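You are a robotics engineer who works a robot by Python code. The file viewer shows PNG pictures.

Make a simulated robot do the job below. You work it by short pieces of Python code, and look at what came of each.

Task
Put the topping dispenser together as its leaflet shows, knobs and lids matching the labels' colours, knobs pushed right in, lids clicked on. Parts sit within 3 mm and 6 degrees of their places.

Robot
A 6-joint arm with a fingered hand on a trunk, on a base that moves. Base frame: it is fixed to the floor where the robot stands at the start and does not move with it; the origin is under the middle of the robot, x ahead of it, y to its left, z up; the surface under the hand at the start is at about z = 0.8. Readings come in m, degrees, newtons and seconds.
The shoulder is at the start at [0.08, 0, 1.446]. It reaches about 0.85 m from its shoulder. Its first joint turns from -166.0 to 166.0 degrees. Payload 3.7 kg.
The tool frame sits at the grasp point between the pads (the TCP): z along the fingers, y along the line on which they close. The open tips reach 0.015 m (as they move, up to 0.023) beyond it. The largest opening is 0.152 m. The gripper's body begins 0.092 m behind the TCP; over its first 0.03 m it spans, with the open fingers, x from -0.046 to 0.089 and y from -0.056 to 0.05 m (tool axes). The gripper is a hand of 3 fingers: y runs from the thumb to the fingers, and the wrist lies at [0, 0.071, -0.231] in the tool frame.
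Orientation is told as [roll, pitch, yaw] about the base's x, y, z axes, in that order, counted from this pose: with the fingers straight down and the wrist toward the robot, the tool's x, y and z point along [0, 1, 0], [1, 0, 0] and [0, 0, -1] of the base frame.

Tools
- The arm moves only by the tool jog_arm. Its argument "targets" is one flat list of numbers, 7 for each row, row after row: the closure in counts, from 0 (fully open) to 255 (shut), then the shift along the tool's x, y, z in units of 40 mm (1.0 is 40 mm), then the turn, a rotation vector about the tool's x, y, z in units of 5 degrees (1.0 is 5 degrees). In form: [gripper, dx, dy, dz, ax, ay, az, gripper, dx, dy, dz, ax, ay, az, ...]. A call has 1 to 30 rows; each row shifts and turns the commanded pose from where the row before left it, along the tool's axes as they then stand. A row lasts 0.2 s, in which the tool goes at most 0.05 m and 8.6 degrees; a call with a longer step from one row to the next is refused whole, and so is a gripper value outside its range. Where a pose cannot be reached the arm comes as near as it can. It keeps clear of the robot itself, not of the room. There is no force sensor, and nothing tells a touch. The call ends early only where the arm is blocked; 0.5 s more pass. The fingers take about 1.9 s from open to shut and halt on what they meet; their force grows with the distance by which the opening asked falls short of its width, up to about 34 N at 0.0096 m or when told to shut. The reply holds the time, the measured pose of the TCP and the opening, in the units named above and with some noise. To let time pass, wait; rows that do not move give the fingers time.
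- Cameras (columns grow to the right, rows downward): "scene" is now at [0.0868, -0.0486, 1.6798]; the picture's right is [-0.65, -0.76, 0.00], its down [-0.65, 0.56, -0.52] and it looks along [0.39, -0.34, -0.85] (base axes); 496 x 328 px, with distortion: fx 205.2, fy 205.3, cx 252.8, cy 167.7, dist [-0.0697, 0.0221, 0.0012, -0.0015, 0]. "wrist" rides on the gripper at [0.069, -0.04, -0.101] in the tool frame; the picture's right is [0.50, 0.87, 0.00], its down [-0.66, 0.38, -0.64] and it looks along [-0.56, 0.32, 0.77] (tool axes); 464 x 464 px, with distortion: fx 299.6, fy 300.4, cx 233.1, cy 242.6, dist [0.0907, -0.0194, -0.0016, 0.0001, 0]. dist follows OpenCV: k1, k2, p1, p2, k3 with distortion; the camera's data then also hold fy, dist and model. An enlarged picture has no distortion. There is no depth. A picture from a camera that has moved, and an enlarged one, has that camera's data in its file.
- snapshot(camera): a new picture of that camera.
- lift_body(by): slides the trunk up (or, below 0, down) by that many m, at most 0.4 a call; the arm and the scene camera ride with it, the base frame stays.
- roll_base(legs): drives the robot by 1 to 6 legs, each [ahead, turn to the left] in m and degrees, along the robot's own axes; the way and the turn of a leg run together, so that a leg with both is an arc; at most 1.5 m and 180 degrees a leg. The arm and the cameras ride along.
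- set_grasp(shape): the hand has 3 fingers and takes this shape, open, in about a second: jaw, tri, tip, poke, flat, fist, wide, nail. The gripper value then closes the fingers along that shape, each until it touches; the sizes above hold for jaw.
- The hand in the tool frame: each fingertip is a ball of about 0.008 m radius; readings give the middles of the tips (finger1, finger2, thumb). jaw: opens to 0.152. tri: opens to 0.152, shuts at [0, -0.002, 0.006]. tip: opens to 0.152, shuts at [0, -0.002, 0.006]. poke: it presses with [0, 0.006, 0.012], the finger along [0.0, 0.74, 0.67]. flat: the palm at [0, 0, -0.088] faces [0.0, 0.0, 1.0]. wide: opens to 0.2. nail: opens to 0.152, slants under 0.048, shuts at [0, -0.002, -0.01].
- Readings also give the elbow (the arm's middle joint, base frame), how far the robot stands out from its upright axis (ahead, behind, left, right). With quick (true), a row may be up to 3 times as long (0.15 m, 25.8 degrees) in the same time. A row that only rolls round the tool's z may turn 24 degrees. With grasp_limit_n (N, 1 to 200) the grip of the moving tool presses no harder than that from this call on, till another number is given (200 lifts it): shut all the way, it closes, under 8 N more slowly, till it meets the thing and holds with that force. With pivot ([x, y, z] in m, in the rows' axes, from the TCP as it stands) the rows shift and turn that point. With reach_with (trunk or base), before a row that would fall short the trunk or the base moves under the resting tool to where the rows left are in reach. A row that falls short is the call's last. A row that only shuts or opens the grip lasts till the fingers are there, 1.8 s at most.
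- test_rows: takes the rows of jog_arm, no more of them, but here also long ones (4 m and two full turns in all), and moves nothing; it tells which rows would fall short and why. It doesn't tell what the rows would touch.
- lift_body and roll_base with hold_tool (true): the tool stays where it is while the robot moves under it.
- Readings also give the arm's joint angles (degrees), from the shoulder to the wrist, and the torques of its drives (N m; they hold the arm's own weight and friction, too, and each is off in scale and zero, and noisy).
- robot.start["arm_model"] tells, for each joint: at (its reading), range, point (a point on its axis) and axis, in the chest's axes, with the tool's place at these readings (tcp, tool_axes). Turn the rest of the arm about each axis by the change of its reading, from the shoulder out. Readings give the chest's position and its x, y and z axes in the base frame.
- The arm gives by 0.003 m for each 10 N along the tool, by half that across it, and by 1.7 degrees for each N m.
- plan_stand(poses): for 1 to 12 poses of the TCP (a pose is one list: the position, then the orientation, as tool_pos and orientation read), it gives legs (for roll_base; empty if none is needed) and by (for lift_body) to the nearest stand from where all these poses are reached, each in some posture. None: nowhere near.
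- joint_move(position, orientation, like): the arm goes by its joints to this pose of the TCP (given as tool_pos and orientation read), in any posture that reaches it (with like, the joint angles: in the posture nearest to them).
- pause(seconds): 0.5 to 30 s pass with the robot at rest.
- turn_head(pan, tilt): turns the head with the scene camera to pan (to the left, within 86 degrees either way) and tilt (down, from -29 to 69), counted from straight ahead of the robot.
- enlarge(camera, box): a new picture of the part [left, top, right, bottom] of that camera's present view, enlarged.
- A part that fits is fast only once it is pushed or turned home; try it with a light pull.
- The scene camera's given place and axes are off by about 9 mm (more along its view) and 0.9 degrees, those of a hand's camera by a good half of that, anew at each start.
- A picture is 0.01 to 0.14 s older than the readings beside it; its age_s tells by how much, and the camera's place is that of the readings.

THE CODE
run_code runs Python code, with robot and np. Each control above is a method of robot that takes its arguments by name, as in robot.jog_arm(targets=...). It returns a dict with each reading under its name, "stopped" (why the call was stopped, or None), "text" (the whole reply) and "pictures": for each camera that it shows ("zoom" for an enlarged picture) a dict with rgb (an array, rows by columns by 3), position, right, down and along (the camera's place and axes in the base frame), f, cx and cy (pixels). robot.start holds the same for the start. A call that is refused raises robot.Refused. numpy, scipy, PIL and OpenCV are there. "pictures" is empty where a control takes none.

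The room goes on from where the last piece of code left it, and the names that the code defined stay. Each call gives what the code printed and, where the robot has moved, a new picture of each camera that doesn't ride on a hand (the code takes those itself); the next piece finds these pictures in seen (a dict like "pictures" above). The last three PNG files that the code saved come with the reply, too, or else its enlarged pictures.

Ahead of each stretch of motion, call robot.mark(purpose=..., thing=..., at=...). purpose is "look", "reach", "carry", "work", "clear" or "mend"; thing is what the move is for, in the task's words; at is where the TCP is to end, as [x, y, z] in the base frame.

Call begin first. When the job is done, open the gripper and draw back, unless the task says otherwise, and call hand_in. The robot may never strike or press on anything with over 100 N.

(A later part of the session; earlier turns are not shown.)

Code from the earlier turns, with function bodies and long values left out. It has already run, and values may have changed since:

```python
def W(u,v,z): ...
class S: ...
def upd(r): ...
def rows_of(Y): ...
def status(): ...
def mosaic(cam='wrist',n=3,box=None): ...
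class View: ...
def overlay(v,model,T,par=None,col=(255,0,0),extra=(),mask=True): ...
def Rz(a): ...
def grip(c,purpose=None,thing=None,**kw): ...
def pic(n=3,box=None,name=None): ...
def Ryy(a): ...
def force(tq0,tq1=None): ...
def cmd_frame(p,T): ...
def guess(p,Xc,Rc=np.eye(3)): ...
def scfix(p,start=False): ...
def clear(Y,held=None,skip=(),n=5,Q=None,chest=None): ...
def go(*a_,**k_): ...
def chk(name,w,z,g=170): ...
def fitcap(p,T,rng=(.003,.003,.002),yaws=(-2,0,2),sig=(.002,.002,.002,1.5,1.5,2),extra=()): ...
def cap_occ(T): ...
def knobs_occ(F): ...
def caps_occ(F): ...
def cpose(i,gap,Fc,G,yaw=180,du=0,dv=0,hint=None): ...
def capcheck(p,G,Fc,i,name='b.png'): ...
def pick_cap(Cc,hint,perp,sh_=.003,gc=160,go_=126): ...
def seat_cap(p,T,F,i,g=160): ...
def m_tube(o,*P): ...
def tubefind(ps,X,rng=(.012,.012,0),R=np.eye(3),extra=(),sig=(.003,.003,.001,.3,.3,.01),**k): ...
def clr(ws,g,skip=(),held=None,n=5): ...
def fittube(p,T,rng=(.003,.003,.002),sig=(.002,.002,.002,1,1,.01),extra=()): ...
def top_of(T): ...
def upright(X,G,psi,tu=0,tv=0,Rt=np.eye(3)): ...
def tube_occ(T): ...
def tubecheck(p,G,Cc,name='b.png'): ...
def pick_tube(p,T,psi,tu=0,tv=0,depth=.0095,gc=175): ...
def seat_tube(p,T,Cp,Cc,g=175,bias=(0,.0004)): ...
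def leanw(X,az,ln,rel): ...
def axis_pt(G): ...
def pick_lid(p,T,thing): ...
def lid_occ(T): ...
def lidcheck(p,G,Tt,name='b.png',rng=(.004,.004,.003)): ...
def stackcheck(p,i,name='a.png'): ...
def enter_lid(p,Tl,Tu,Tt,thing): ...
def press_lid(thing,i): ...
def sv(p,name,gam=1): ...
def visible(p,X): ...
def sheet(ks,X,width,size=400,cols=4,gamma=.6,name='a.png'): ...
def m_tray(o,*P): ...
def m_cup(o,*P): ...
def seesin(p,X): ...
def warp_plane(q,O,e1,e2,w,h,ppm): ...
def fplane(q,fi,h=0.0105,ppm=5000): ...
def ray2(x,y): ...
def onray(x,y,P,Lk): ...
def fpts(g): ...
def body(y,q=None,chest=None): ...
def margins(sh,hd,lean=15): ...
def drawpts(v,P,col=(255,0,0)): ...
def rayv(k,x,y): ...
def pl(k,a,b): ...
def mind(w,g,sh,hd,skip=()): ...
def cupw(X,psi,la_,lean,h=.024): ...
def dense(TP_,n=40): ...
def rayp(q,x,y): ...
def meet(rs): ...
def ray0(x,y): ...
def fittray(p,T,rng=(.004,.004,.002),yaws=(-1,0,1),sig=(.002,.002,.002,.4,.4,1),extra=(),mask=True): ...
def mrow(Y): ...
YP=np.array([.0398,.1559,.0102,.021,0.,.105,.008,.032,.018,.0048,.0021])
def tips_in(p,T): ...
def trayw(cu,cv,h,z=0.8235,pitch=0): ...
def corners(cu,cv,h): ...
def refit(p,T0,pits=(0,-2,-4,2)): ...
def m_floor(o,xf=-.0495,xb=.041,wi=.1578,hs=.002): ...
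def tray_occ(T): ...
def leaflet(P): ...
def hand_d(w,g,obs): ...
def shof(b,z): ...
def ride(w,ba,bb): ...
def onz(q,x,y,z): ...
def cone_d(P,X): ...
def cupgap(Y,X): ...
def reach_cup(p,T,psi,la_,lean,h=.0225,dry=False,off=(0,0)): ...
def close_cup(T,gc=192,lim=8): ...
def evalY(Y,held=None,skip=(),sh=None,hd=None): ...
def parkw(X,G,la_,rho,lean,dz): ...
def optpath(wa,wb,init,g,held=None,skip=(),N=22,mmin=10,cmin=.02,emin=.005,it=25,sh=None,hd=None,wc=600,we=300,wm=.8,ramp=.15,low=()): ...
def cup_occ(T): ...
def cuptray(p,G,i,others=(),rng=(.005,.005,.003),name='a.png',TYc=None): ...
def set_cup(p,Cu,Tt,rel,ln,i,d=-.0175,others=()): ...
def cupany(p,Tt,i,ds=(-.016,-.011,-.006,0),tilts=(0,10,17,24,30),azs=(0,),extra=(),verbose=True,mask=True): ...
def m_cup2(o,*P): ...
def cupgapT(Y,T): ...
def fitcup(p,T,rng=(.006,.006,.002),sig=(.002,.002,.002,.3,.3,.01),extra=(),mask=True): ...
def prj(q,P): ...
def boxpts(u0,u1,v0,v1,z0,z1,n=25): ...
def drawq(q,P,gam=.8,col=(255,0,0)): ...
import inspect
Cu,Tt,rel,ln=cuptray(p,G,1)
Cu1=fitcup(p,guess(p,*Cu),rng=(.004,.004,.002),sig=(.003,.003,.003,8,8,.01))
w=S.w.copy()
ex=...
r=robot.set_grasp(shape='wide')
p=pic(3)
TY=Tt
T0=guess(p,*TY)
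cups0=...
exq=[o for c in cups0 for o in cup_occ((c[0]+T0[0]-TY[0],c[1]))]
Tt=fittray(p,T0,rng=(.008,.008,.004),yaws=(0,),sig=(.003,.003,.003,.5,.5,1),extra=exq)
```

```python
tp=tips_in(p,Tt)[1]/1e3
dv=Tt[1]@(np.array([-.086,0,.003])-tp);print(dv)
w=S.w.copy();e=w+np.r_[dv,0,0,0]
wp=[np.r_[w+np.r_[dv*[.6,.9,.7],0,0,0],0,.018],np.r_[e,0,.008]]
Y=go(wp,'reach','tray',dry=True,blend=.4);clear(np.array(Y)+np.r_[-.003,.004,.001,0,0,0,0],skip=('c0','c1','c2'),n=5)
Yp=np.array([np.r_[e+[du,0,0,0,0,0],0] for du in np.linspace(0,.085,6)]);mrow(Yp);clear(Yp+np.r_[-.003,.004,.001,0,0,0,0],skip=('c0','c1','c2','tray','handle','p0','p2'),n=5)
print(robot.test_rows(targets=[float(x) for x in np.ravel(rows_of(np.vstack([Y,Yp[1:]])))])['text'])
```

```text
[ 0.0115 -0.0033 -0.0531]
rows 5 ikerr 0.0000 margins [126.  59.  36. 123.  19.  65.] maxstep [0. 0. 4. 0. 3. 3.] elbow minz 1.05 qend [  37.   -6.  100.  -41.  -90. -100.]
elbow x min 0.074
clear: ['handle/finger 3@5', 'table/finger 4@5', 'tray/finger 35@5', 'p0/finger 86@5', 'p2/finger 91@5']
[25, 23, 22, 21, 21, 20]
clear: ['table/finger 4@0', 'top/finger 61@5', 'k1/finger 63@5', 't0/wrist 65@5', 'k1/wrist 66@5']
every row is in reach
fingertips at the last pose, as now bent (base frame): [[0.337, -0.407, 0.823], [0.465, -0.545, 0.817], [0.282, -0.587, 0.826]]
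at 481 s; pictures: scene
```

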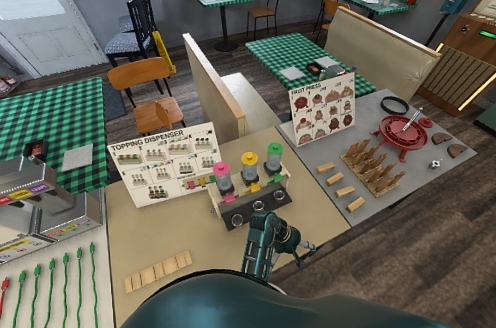

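```python
r=go(wp,'reach','tray',blend=.4)
def traylook(Tg,name='a.png',rng=(.005,.005,.003),cups=None,size=.42):
    p=pic(3);T0=guess(p,*Tg)
    cs=cups or [(-.027,.105,0,0),(-.0175,0,-.0015,20),(-.0175,-.105,-.0015,20)]
    exq=[o for c in cs for o in cup_occ((T0[0]+T0[1]@np.array(c[:3]),T0[1]@Ryy(c[3])))]
    Tt=fittray(p,T0,rng=rng,yaws=(0,),sig=(.003,.003,.003,.5,.5,1),extra=exq)
    print('tips',tips_in(p,Tt).tolist(),'yaw %.2f pitch %.2f'%(np.degrees(np.arctan2(Tt[1][1,0],Tt[1][0,0])),np.degrees(np.arcsin(Tt[1][2,0]))))
    overlay(View(p,Tt[0]+[0,0,.01],size,size=1300,gamma=.7),m_tray,Tt,col=(0,255,0),extra=exq).crop((0,330,1300,950)).save(name)
    return p,Tt,exq
p,Tt,exq=traylook(Tt)
sv(p,'b.png',.7)
```

```text
rows 5 ikerr 0.0000 margins [126.  59.  36. 123.  19.  65.] maxstep [0. 0. 4. 0. 3. 3.] elbow minz 1.05 qend [  37.   -6.  100.  -41.  -90. -100.]
elbow x min 0.074
cmd [ 0.4165 -0.3853  0.8119 60.     -2.      0.    ] meas-cmd mm/deg [-2.9  2.3  0.7 -0.1 -0.5 -0.1] width 0.199 q [  36.9   -6.   100.6  -41.2  -90.  -100.3] 
tips [[0.0939, 0.054, -0.009], [-0.0939, 0.0543, -0.0094], [-0.0003, -0.1093, -0.0102]] chest [ 0.1713 -0.1602  1.3975] tq [-0.18, 2.99, 1.49, 6.16, -0.8, 0.39, 0.03] out [0.366, 0.268, 0.304, 0.328]
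fit [ 0.6065 -0.3811  0.8147] shift mm [ 0.7  0.1 -0. ] turn [ 0.1 -0.7  0.1] +- [0.2 0.1 0.1 0.  0.1 0.1]  n 396/482 med 0.25
tips [[-247.6, 91.9, 16.9], [-85.6, -2.4, 4.9], [-248.3, -96.6, 17.9]] yaw 0.23 pitch 1.64
Traceback (most recent call last):
  File "code327", line 10, in <module>
    p,Tt,exq=traylook(Tt)
             ~~~~~~~~^^^^
  File "code327", line 8, in traylook
    overlay(View(p,Tt[0]+[0,0,.01],size,size=1300,gamma=.7),m_tray,Tt,col=(0,255,0),extra=exq).crop((0,330,1300,950)).save(name)
    ^^^^^^^^^^^^^^^^^^^^^^^^^^^^^^^^^^^^^^^^^^^^^^^^^^^^^^^^^^^^^^^^^^^^^^^^^^^^^^^^^^^^^^^^^^^^^^^
AttributeError: 'View' object has no attribute 'crop'
at 483 s; pictures: scene, 2181_zoom.png, 2182_zoom.png, 2183_zoom.png
```

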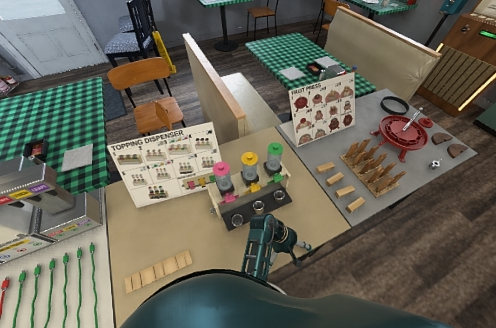

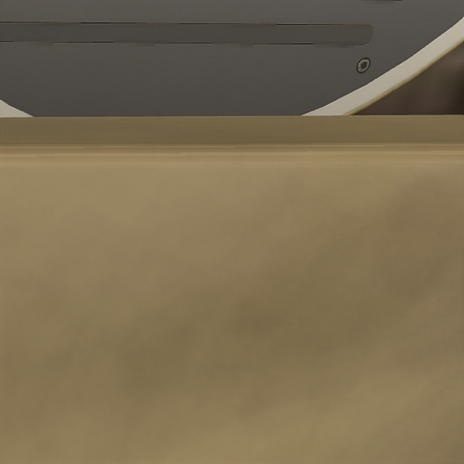

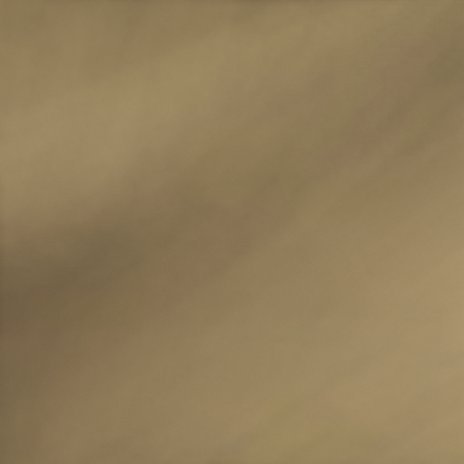

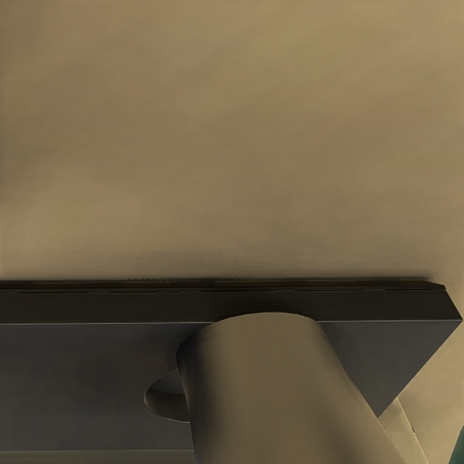

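```python
def traylook(Tg,name='a.png',rng=(.005,.005,.003),cups=None,size=.42):
    p=pic(3);T0=guess(p,*Tg)
    cs=cups or [(-.027,.105,0,0),(-.0175,0,-.0015,20),(-.0175,-.105,-.0015,20)]
    exq=[o for c in cs for o in cup_occ((T0[0]+T0[1]@np.array(c[:3]),T0[1]@Ryy(c[3])))]
    Tt=fittray(p,T0,rng=rng,yaws=(0,),sig=(.003,.003,.003,.5,.5,1),extra=exq)
    print('tips',tips_in(p,Tt).tolist(),'yaw %.2f pitch %.2f'%(np.degrees(np.arctan2(Tt[1][1,0],Tt[1][0,0])),np.degrees(np.arcsin(Tt[1][2,0]))))
    overlay(View(p,Tt[0]+[0,0,.01],size,size=1300,gamma=.7),m_tray,Tt,col=(0,255,0),extra=exq).save(name)
    from PIL import Image
    Image.open(name).crop((0,400,1300,1000)).save(name)
    return p,Tt,exq
p,Tt,exq=traylook(Tt)
sv(p,'b.png',.7)
```

```text
fit [ 0.6065 -0.3811  0.8147] shift mm [ 0.7  0.1 -0. ] turn [ 0.1 -0.7  0.1] +- [0.2 0.1 0.1 0.  0.1 0.1]  n 397/482 med 0.26
tips [[-247.6, 91.9, 16.9], [-85.6, -2.4, 4.9], [-248.3, -96.7, 17.9]] yaw 0.22 pitch 1.64
b.png (1255, 1269, 3) wrist [ 0.337 -0.384  0.918]
at 483 s; pictures: a.png, b.png
```

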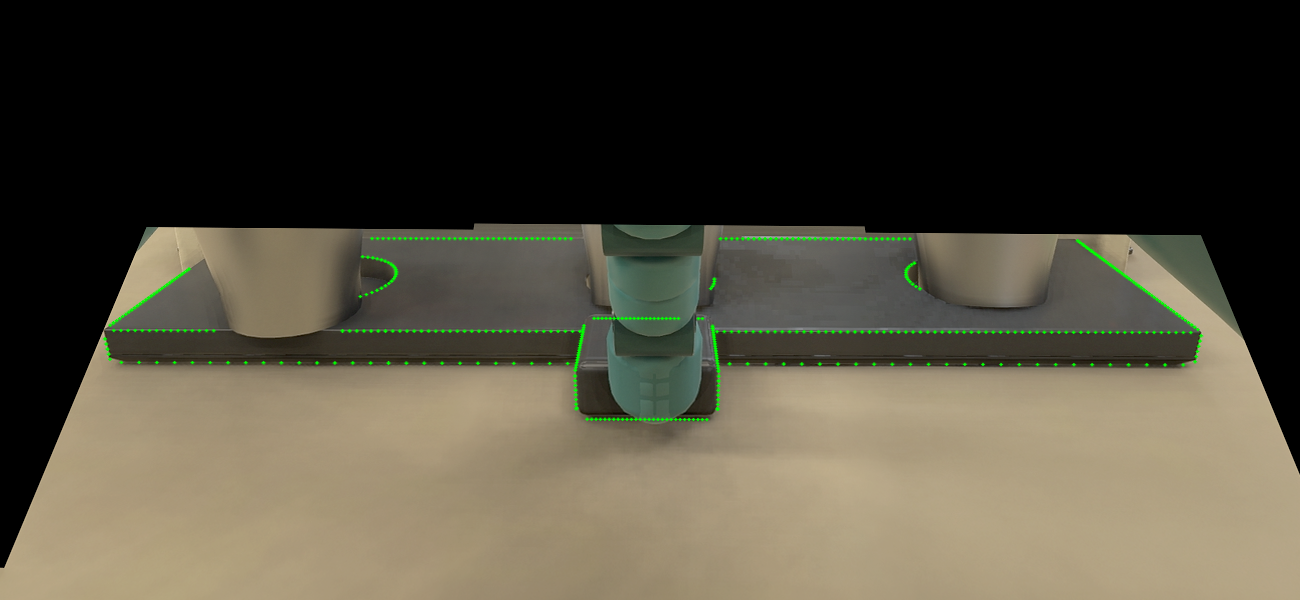

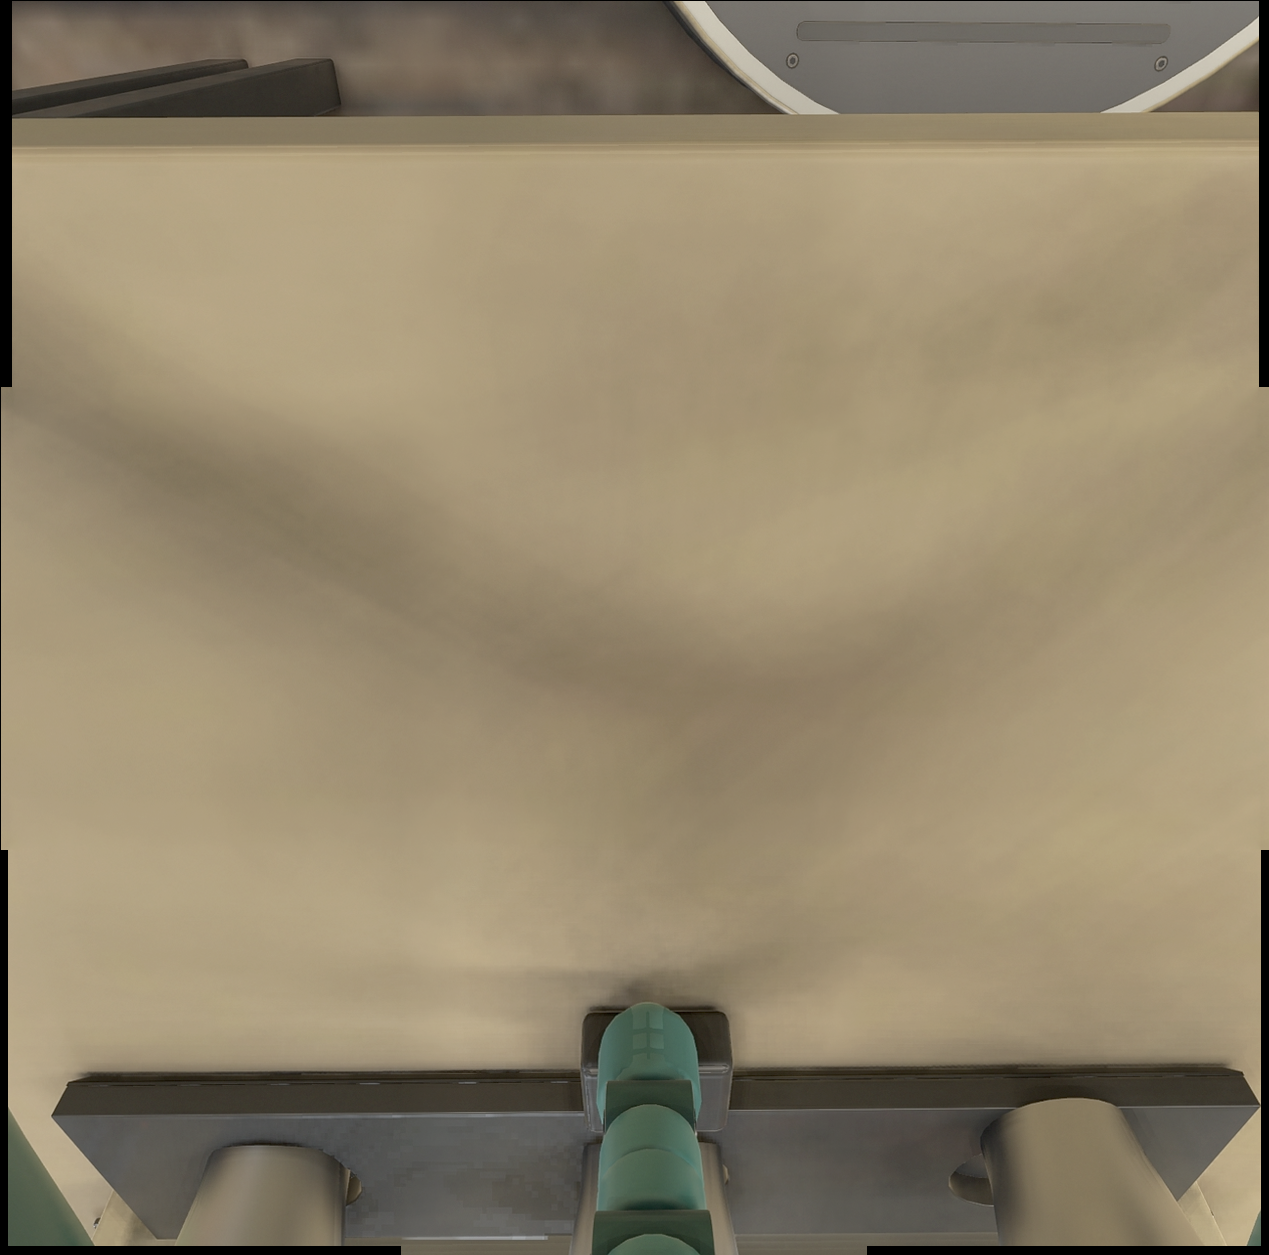

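```python
w=S.w.copy();tq=S.r['joint torques']
r=go([np.r_[w+[.003,.0024,-.003,0,0,0],0,.003],np.r_[w+[.031,.0024,-.0028,0,0,0],0,.005]],'work','tray',blend=.3);print(force(tq))
p,Tt,exq=traylook((Tt[0]+[.025,0,.0005],Tt[1]),rng=(.008,.004,.003))
```

```text
rows 8 ikerr 0.0000 margins [127.  60.  47. 123.  23.  72.] maxstep [1. 1. 1. 0. 0. 1.] elbow minz 1.05 qend [ 33.  -2.  96. -41. -92. -97.]
elbow x min 0.081
cmd [ 0.4475 -0.3829  0.8091 60.     -2.      0.    ] meas-cmd mm/deg [-4.6  3.2  2.7 -0.1 -0.6 -0.1] width 0.1996 q [ 32.7  -2.2  96.2 -41.5 -92.3 -96.7] 
tips [[0.0939, 0.054, -0.009], [-0.0937, 0.0555, -0.0085], [-0.0004, -0.1089, -0.0113]] chest [ 0.1713 -0.1603  1.3975] tq [-0.11, 5.65, 1.9, 6.34, -0.56, 0.49, 0.06] out [0.396, 0.268, 0.304, 0.324]
[-1.4 -0.5 -2.7]
fit [ 0.6314 -0.3814  0.8153] shift mm [ 1.6 -0.4  0.5] turn [ 0.1 -1.6 -0.2] +- [0.2 0.1 0.1 0.  0.1 0.1]  n 320/448 med 0.55
tips [[-243.7, 94.7, 18.2], [-81.3, 2.2, 2.6], [-243.3, -93.5, 20.3]] yaw 0.01 pitch 2.62
at 486 s; pictures: scene, a.png
```

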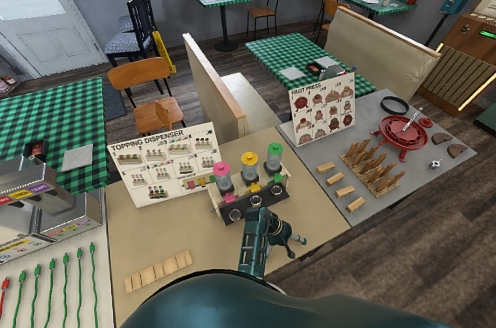

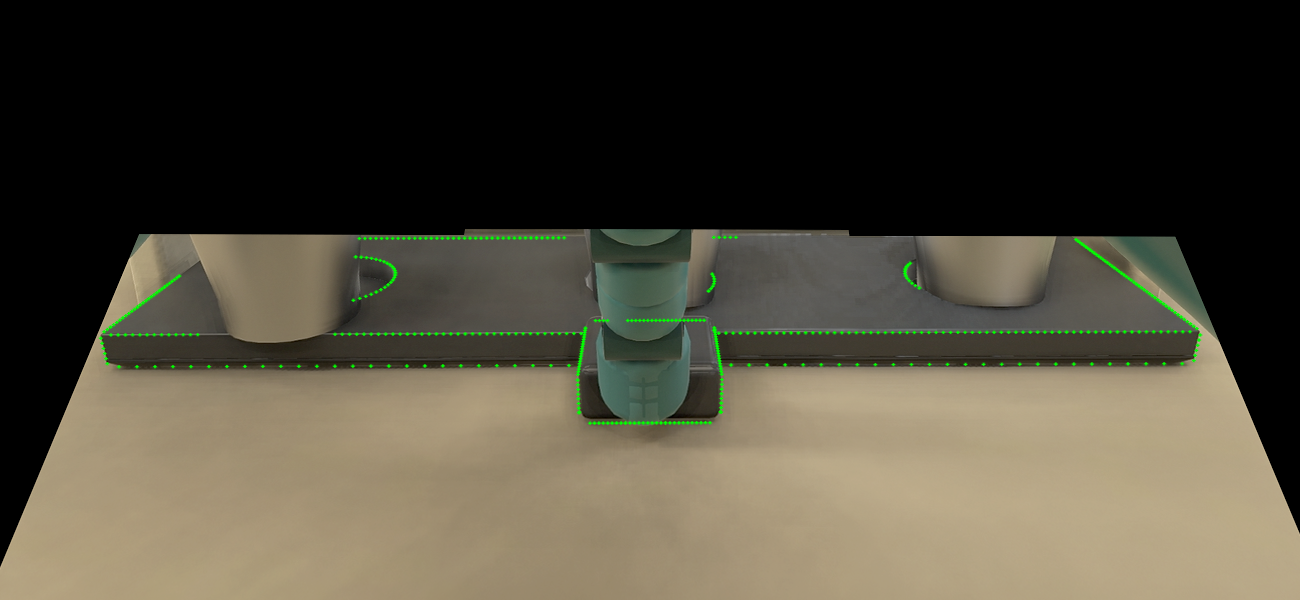

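```python
w=S.w.copy();tq=S.r['joint torques']
r=go([np.r_[w+[.015,-.0008,0,0,0,0],0,.006],np.r_[w+[.042,-.0012,0,0,0,0],0,.006]],'work','tray',blend=.5);print(force(tq))
p,Tt,exq=traylook((Tt[0]+[.042,0,.001],Rz(0)@Ryy(-.5)),rng=(.008,.004,.003))
sc=scfix(mosaic('scene',1,[205,165,305,240]));sv(sc,'b.png',.8)
```

```text
rows 9 ikerr 0.0000 margins [131.  65.  52. 123.  21.  76.] maxstep [1. 1. 1. 0. 0. 0.] elbow minz 1.06 qend [ 29.   4.  88. -41. -94. -93.]
elbow x min 0.101
cmd [ 0.4895 -0.3841  0.8091 60.     -2.      0.    ] meas-cmd mm/deg [-5.2  2.7  1.3  0.  -0.5 -0.2] width 0.1997 q [ 29.1   3.8  89.4 -41.5 -94.1 -93.5] 
tips [[0.0939, 0.054, -0.009], [-0.0954, 0.0554, -0.009], [-0.0004, -0.1089, -0.0113]] chest [ 0.1712 -0.1601  1.3975] tq [0.18, 5.9, 2.16, 6.12, -0.63, 0.59, 0.05] out [0.437, 0.268, 0.304, 0.326]
[0.2 0.6 0.4]
fit [ 0.6734 -0.3828  0.8163] shift mm [ 0.3  0.6 -0.1] turn [-0.1 -0.1  0.2] +- [0.3 0.1 0.1 0.  0.1 0.1]  n 371/481 med 0.23
tips [[-245.0, 94.4, 6.9], [-80.9, 0.4, -0.6], [-245.4, -93.8, 8.9]] yaw 0.26 pitch -0.05
b.png (324, 496, 3) scene [ 0.272 -0.194  1.637]
at 489 s; pictures: scene, a.png, b.png
```

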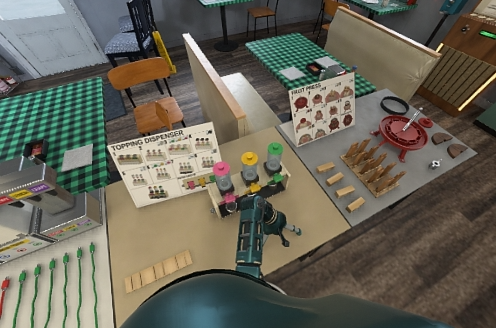

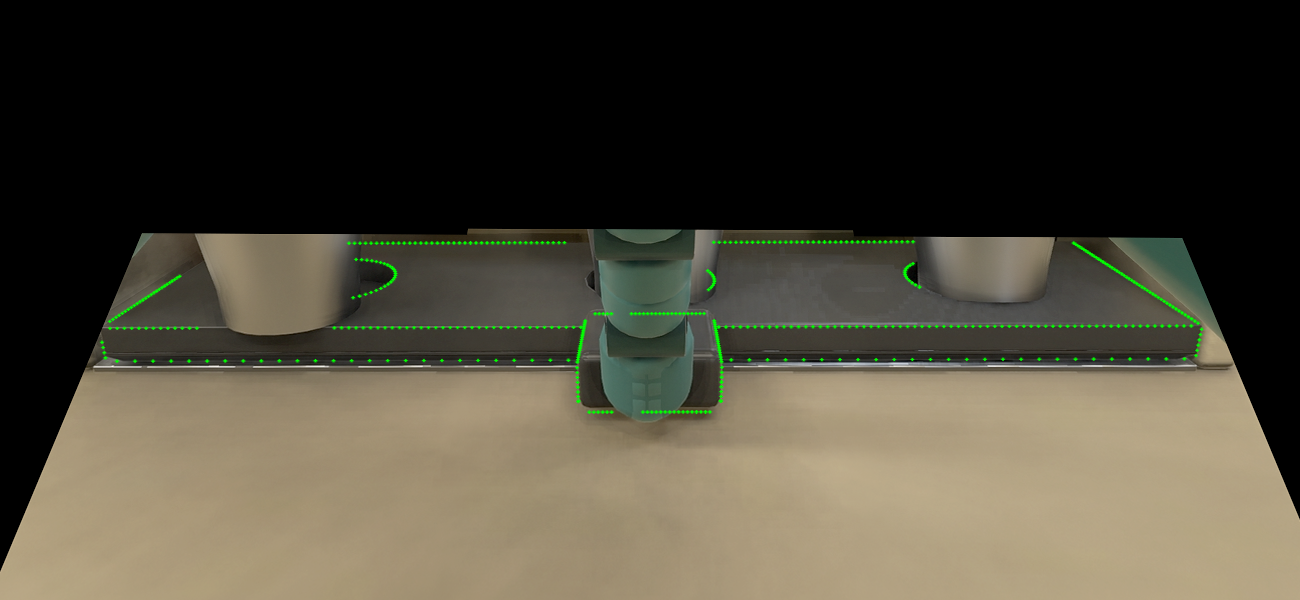

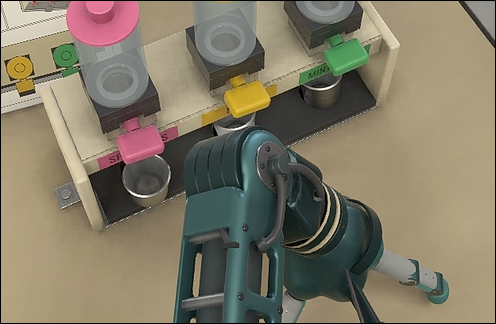

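```python
w=S.w.copy();tq=S.r['joint torques'];Tprev=Tt
r=go([np.r_[w+[.0105,0,0,0,0,0],0,.003]],'work','tray',blend=.5);print(force(tq))
p,Tt,exq=traylook((Tt[0]+[.008,0,0],Tt[1]),rng=(.005,.003,.002))
```

```text
rows 5 ikerr 0.0000 margins [135.  71.  59. 123.  21.  79.] maxstep [0. 0. 1. 0. 0. 0.] elbow minz 1.06 qend [ 28.   6.  86. -41. -94. -92.]
elbow x min 0.134
cmd [ 0.5    -0.3841  0.8091 60.     -2.      0.    ] meas-cmd mm/deg [-4.7  1.2  2.   0.  -0.5 -0.2] width 0.1995 q [ 28.2   5.7  87.1 -41.5 -94.3 -92.5] 
tips [[0.0939, 0.054, -0.009], [-0.094, 0.0548, -0.0089], [-0.0004, -0.1089, -0.0113]] chest [ 0.1711 -0.1601  1.3976] tq [0.11, 6.3, 2.08, 6.92, -0.7, 0.52, 0.01] out [0.448, 0.268, 0.304, 0.327]
[ 0.1 -0.6 -2.7]
fit [ 0.6851 -0.3828  0.8165] shift mm [ 4.4  0.1 -1.5] turn [ 0.1 -0.6 -0.2] +- [0.3 0.1 0.1 0.  0.1 0.1]  n 362/450 med 0.28
tips [[-244.1, 93.3, 6.4], [-81.3, -0.2, -1.0], [-244.1, -94.9, 8.5]] yaw 0.16 pitch -0.01
at 491 s; pictures: scene, a.png
```

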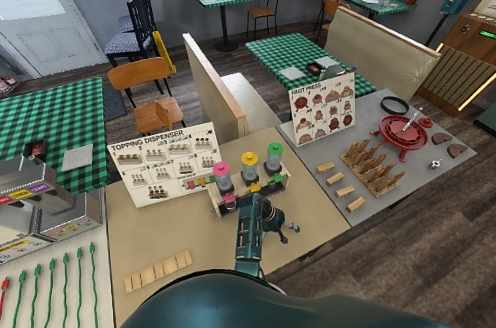

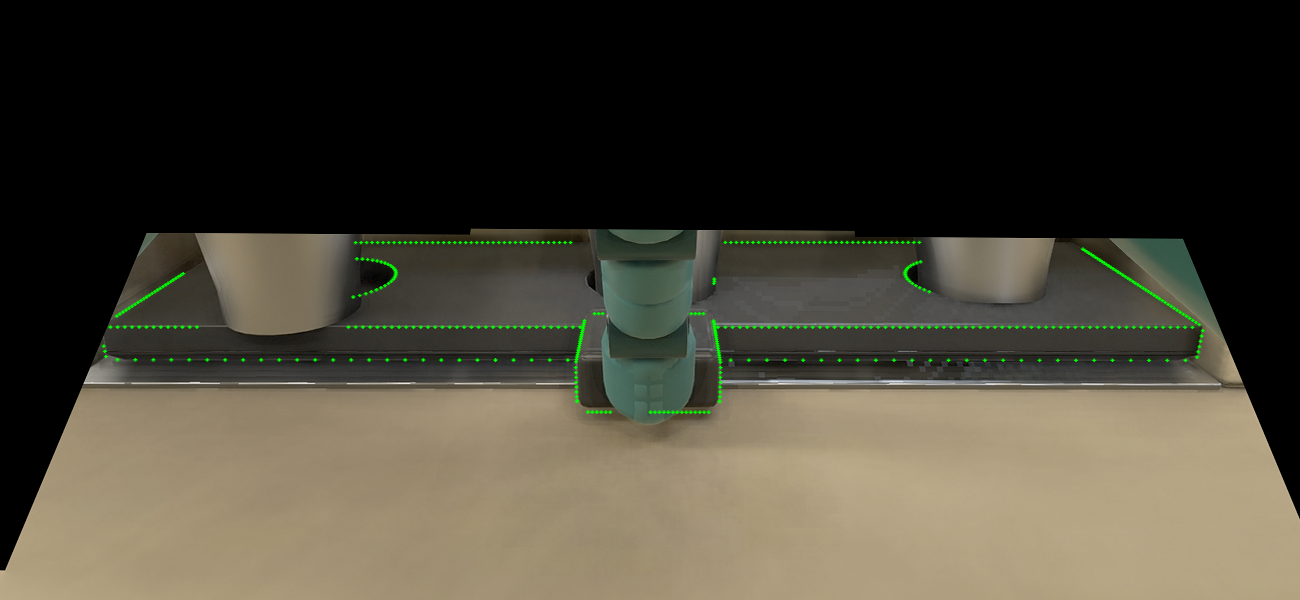

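```python
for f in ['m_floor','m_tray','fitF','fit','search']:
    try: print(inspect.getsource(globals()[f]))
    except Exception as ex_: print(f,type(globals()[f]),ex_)
sv(p,'b.png',.55)
```

```text
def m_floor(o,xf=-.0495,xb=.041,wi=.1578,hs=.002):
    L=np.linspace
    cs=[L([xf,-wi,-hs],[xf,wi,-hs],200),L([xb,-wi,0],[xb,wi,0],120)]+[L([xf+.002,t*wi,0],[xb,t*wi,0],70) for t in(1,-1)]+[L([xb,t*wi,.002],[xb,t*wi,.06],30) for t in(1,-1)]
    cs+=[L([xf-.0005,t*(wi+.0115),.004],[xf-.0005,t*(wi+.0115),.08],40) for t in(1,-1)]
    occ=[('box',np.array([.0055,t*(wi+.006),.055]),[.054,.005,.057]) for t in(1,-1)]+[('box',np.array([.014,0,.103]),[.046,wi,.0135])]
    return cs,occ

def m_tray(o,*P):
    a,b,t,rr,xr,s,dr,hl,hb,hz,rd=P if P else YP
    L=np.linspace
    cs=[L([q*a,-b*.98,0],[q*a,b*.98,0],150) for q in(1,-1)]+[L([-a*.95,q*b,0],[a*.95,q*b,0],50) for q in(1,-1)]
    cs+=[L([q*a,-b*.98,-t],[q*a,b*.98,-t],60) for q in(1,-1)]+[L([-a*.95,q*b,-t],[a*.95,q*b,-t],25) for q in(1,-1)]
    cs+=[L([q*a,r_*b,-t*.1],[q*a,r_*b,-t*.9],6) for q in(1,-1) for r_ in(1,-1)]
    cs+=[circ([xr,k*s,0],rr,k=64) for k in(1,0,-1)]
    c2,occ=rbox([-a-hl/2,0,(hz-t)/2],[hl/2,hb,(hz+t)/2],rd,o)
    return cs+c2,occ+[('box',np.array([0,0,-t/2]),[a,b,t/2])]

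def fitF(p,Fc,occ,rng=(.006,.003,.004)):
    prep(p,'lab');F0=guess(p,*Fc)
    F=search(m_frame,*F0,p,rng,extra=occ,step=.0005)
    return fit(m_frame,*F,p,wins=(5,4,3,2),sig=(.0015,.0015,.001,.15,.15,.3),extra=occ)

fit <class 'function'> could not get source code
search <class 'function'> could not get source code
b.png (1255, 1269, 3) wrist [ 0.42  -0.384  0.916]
at 491 s; pictures: b.png
```

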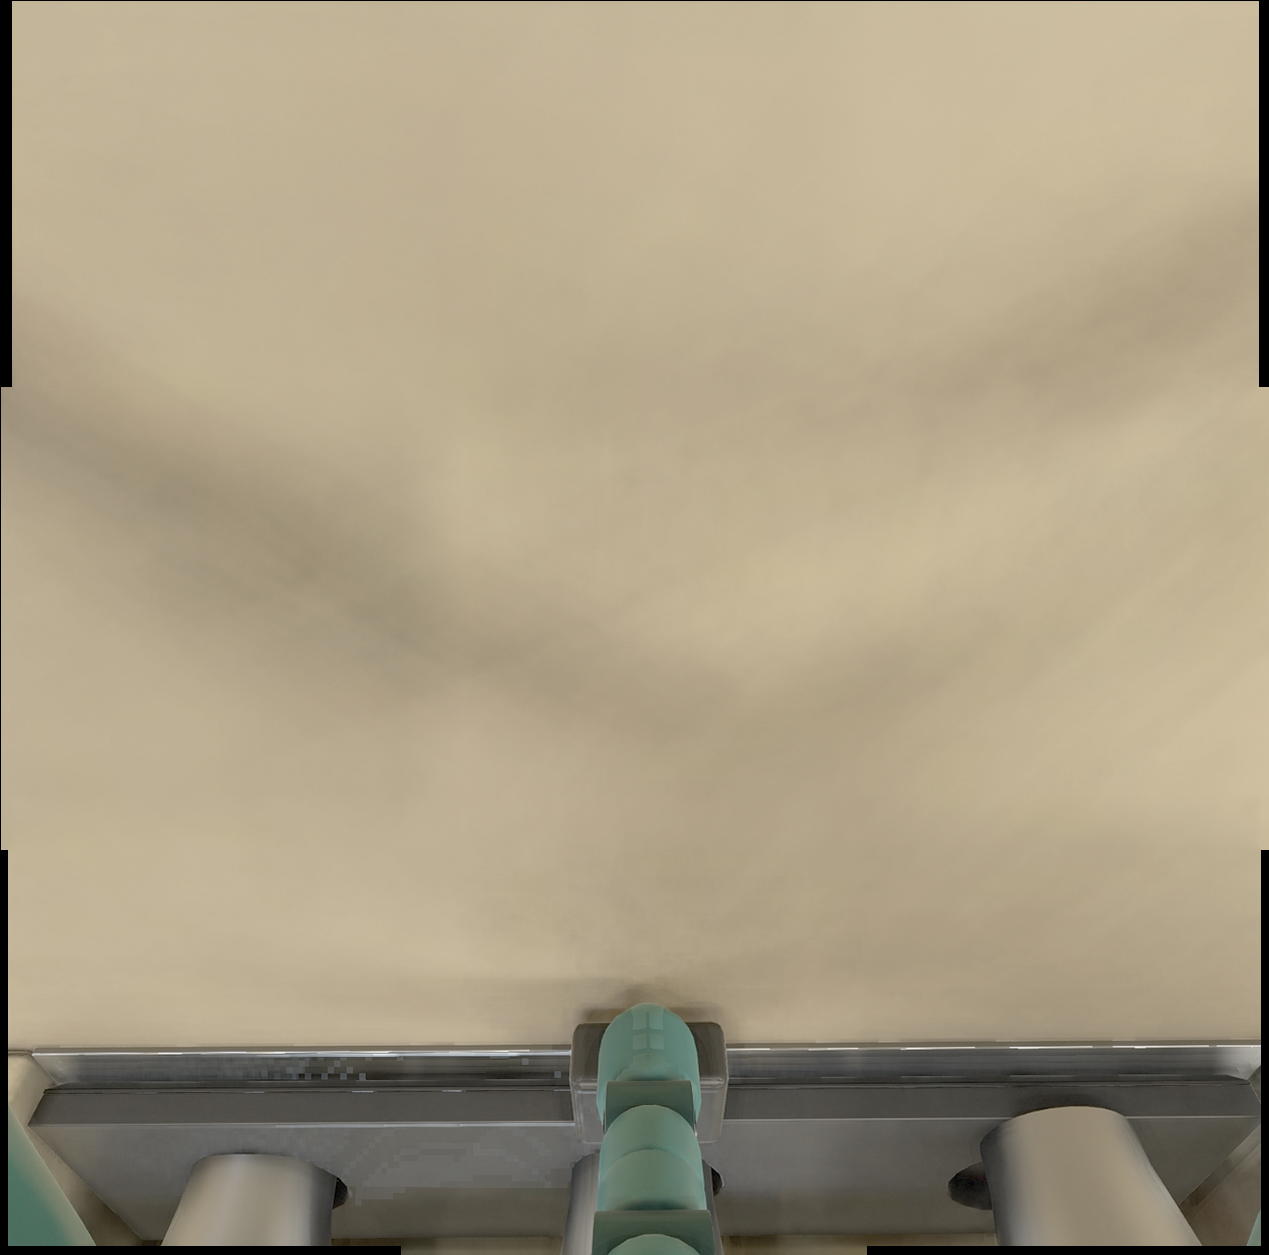

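```python
from PIL import Image, ImageDraw
ims=[]
for box in ([0,374,110,464],[354,374,464,464]):
    acc=np.mean([robot.enlarge(camera='wrist',box=box)['pictures']['zoom']['rgb'].astype(float) for _ in range(3)],axis=0)
    a=(np.clip(acc/acc.max()*1.3,0,1)**.6*255).astype(np.uint8)[::-1,::-1]
    ims.append(np.array(Image.fromarray(a).resize((a.shape[1]*3//2,a.shape[0]*3//2),Image.LANCZOS)))
Image.fromarray(np.hstack(ims[::-1])).save('a.png')
Fl=(Tt[0]+Tt[1]@[0,0,-.0102],Tt[1])
overlay(View(p,Tt[0]+[0,0,.0],.42,size=1500,gamma=.55),m_floor,Fl,col=(255,0,0)).save('b.png');Image.open('b.png').crop((0,580,1500,950)).save('b.png')
```

```text
at 491 s; pictures: a.png, b.png
```

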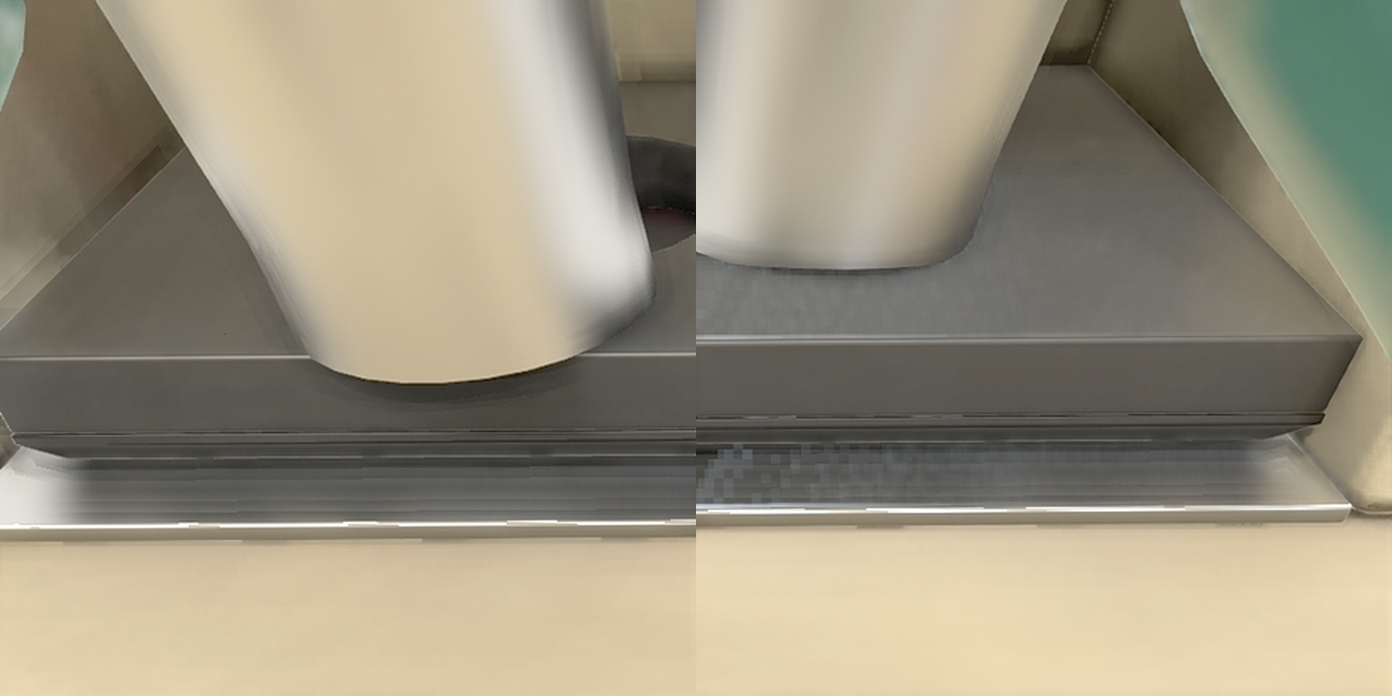

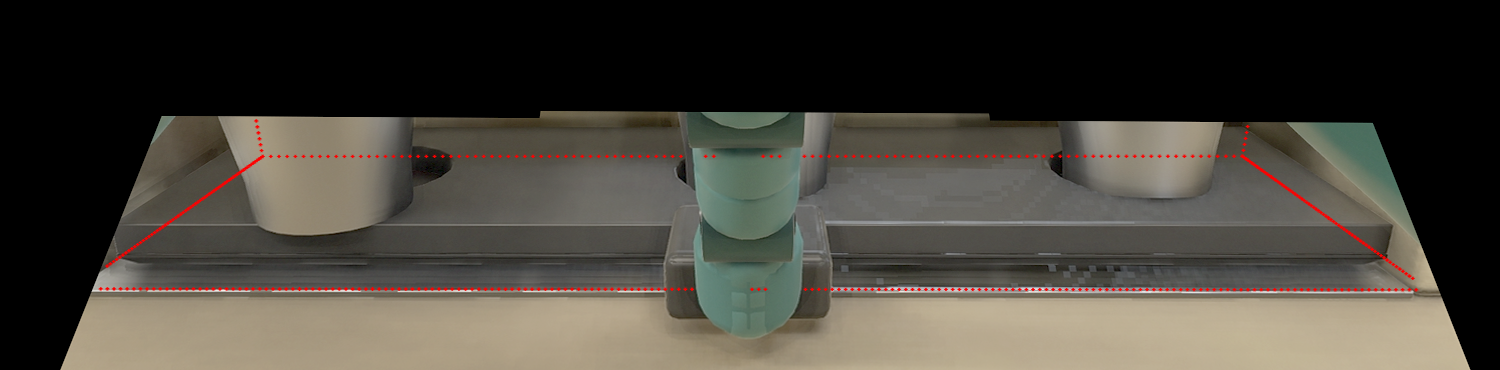

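```python
sc=scfix(mosaic('scene',2,[205,165,305,240]));sv(sc,'b.png',.7)
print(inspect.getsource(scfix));
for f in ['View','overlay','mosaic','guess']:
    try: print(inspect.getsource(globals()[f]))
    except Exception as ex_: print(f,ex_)
```

```text
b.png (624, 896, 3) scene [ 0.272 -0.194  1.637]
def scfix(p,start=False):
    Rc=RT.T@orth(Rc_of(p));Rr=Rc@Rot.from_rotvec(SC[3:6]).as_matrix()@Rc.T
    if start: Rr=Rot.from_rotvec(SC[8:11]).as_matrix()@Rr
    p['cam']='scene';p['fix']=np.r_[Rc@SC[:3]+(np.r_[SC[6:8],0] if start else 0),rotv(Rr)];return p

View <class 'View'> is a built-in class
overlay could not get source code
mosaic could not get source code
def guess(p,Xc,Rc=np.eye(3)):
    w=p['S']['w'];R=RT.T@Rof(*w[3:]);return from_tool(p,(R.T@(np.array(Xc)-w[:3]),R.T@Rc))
at 491 s; pictures: b.png
```

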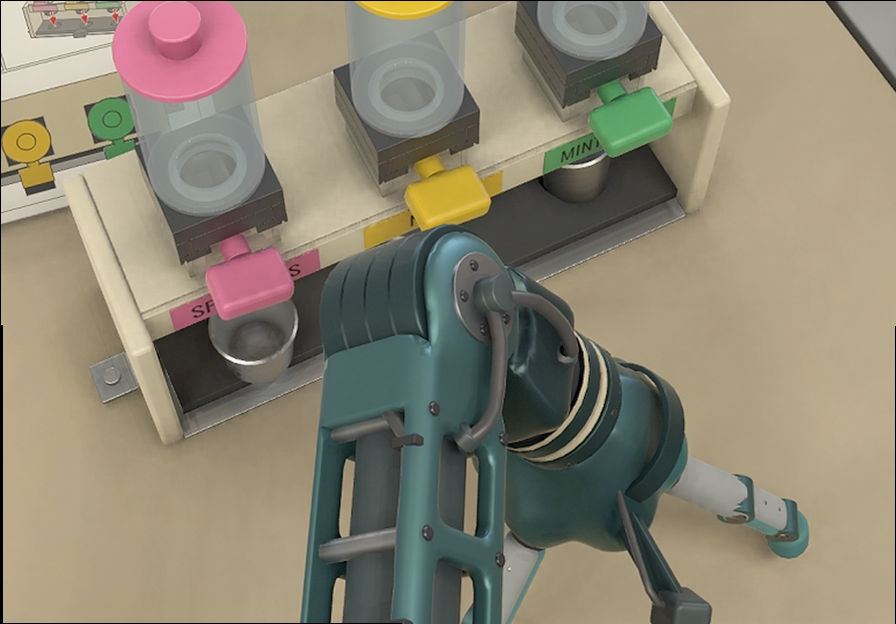

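```python
import types
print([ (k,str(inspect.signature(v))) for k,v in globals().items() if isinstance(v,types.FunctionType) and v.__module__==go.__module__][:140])
print(sc.keys(),YP)
```

```text
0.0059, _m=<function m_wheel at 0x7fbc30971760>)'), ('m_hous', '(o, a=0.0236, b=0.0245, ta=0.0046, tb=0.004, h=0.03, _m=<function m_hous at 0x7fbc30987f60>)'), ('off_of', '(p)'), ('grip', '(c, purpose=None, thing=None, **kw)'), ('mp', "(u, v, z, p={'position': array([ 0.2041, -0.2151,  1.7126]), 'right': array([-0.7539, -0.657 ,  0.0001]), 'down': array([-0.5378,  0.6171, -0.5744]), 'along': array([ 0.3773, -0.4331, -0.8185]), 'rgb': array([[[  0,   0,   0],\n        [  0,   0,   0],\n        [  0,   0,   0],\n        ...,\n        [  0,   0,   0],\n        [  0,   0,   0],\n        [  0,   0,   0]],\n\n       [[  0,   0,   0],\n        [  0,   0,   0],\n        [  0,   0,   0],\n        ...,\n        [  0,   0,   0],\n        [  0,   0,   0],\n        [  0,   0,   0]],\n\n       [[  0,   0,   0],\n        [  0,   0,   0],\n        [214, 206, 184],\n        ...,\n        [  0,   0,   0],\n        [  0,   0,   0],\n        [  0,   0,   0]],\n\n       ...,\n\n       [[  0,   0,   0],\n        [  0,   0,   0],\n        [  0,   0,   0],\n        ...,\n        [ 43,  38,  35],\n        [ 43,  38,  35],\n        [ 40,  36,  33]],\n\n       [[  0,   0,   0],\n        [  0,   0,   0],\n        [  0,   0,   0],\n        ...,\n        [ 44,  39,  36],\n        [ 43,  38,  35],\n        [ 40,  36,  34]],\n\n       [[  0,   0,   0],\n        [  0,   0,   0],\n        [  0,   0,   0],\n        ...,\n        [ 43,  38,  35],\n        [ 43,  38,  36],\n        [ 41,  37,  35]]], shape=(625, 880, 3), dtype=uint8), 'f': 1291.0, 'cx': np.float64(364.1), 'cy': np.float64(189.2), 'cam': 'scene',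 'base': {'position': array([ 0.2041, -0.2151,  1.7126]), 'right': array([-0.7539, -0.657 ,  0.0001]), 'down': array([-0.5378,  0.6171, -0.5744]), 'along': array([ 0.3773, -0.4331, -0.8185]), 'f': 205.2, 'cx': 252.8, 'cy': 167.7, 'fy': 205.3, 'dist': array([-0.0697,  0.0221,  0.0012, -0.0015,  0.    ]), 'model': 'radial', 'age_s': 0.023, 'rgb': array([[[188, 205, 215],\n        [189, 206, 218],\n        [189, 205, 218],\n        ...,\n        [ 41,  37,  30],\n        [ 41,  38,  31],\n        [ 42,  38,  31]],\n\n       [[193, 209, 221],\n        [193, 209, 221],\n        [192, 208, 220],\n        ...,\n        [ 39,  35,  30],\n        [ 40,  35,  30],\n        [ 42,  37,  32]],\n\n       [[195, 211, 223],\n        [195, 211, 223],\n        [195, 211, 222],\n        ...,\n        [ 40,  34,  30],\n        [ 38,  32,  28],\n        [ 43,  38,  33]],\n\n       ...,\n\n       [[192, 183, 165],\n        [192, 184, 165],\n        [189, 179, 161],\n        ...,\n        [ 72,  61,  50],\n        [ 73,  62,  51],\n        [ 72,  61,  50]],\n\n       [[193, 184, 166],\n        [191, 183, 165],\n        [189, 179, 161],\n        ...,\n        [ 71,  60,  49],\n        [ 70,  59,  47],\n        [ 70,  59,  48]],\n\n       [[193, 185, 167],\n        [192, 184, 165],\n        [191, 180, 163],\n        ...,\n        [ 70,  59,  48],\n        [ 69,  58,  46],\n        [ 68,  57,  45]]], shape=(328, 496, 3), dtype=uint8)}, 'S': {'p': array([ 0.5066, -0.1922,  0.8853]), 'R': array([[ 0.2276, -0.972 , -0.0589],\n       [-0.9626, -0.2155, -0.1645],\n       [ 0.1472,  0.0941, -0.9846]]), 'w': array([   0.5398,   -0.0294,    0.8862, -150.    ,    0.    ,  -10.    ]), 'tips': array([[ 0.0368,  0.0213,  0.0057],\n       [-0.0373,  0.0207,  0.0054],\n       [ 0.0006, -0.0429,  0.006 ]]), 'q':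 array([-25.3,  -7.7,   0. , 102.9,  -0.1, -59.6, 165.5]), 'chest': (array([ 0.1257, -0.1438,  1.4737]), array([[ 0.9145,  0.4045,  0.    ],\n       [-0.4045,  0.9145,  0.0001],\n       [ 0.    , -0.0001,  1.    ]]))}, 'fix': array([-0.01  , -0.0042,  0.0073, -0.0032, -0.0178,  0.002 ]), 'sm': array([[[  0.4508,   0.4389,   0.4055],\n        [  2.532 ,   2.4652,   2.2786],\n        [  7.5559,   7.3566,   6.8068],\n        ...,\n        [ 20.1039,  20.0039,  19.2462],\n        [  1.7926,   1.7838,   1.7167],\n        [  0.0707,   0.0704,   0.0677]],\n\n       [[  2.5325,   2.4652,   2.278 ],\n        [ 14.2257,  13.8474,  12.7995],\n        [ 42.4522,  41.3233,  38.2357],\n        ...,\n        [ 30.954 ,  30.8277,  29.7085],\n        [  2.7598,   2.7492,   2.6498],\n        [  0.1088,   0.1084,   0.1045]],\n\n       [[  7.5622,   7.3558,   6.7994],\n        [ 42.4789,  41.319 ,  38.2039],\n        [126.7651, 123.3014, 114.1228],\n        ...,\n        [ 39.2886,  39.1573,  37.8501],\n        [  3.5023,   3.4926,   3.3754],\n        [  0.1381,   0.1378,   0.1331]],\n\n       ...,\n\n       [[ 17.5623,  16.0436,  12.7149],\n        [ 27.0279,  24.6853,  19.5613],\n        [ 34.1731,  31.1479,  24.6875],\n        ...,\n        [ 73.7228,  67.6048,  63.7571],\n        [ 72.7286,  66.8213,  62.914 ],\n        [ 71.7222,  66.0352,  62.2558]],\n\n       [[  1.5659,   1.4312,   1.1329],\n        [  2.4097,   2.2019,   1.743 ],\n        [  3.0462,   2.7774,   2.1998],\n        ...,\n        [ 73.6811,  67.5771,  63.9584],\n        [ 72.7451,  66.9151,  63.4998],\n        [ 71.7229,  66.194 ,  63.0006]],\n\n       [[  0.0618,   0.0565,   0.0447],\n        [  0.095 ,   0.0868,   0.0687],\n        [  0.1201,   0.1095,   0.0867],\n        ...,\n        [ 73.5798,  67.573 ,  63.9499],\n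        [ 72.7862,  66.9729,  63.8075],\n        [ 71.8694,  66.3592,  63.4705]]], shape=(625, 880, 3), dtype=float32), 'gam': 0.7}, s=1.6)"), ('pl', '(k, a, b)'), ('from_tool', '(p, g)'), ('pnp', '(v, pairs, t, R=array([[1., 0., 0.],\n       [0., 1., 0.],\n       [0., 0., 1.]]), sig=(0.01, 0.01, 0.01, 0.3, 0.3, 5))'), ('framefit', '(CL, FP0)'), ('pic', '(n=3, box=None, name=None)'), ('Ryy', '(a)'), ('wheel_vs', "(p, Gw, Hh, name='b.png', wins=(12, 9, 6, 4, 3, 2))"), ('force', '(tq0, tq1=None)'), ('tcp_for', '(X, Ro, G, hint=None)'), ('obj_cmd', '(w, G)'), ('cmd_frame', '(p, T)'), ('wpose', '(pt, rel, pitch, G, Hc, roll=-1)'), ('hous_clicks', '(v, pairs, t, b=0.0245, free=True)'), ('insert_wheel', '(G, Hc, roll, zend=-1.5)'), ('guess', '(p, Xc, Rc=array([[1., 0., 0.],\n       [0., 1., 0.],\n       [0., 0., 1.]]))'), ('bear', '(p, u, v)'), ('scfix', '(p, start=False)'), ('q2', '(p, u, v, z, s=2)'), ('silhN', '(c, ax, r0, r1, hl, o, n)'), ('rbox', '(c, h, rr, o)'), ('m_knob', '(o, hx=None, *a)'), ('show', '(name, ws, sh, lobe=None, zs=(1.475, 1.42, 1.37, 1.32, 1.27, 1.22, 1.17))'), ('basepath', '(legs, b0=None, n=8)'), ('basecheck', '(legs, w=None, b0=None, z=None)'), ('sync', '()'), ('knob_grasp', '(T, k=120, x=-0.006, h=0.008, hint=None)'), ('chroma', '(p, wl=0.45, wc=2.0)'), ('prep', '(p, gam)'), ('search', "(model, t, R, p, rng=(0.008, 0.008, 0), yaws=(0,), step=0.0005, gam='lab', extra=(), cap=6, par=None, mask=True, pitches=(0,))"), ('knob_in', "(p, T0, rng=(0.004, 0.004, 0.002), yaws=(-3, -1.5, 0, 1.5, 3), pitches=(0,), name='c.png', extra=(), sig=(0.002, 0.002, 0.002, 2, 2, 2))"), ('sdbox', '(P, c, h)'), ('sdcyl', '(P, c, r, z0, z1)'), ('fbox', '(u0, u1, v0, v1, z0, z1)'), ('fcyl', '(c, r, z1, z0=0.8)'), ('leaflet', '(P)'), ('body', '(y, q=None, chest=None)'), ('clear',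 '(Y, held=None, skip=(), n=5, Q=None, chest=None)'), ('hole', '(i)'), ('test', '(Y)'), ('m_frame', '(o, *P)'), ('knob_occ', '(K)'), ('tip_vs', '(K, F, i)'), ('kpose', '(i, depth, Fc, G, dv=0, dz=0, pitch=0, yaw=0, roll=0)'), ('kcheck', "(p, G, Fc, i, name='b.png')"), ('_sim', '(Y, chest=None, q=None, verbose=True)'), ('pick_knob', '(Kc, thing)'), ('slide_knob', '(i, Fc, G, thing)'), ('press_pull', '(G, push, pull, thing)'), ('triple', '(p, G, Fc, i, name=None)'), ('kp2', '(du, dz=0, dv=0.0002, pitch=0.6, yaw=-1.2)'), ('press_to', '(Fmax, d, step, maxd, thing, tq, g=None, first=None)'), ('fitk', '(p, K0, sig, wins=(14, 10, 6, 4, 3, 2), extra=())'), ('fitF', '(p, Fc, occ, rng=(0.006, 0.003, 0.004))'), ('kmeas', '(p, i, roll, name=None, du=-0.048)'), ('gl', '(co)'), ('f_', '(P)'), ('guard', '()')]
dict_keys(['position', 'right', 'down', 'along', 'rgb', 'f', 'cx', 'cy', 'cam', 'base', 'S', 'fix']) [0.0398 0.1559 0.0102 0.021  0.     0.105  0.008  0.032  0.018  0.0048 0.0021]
at 491 s; pictures: none, as the robot has not moved
```

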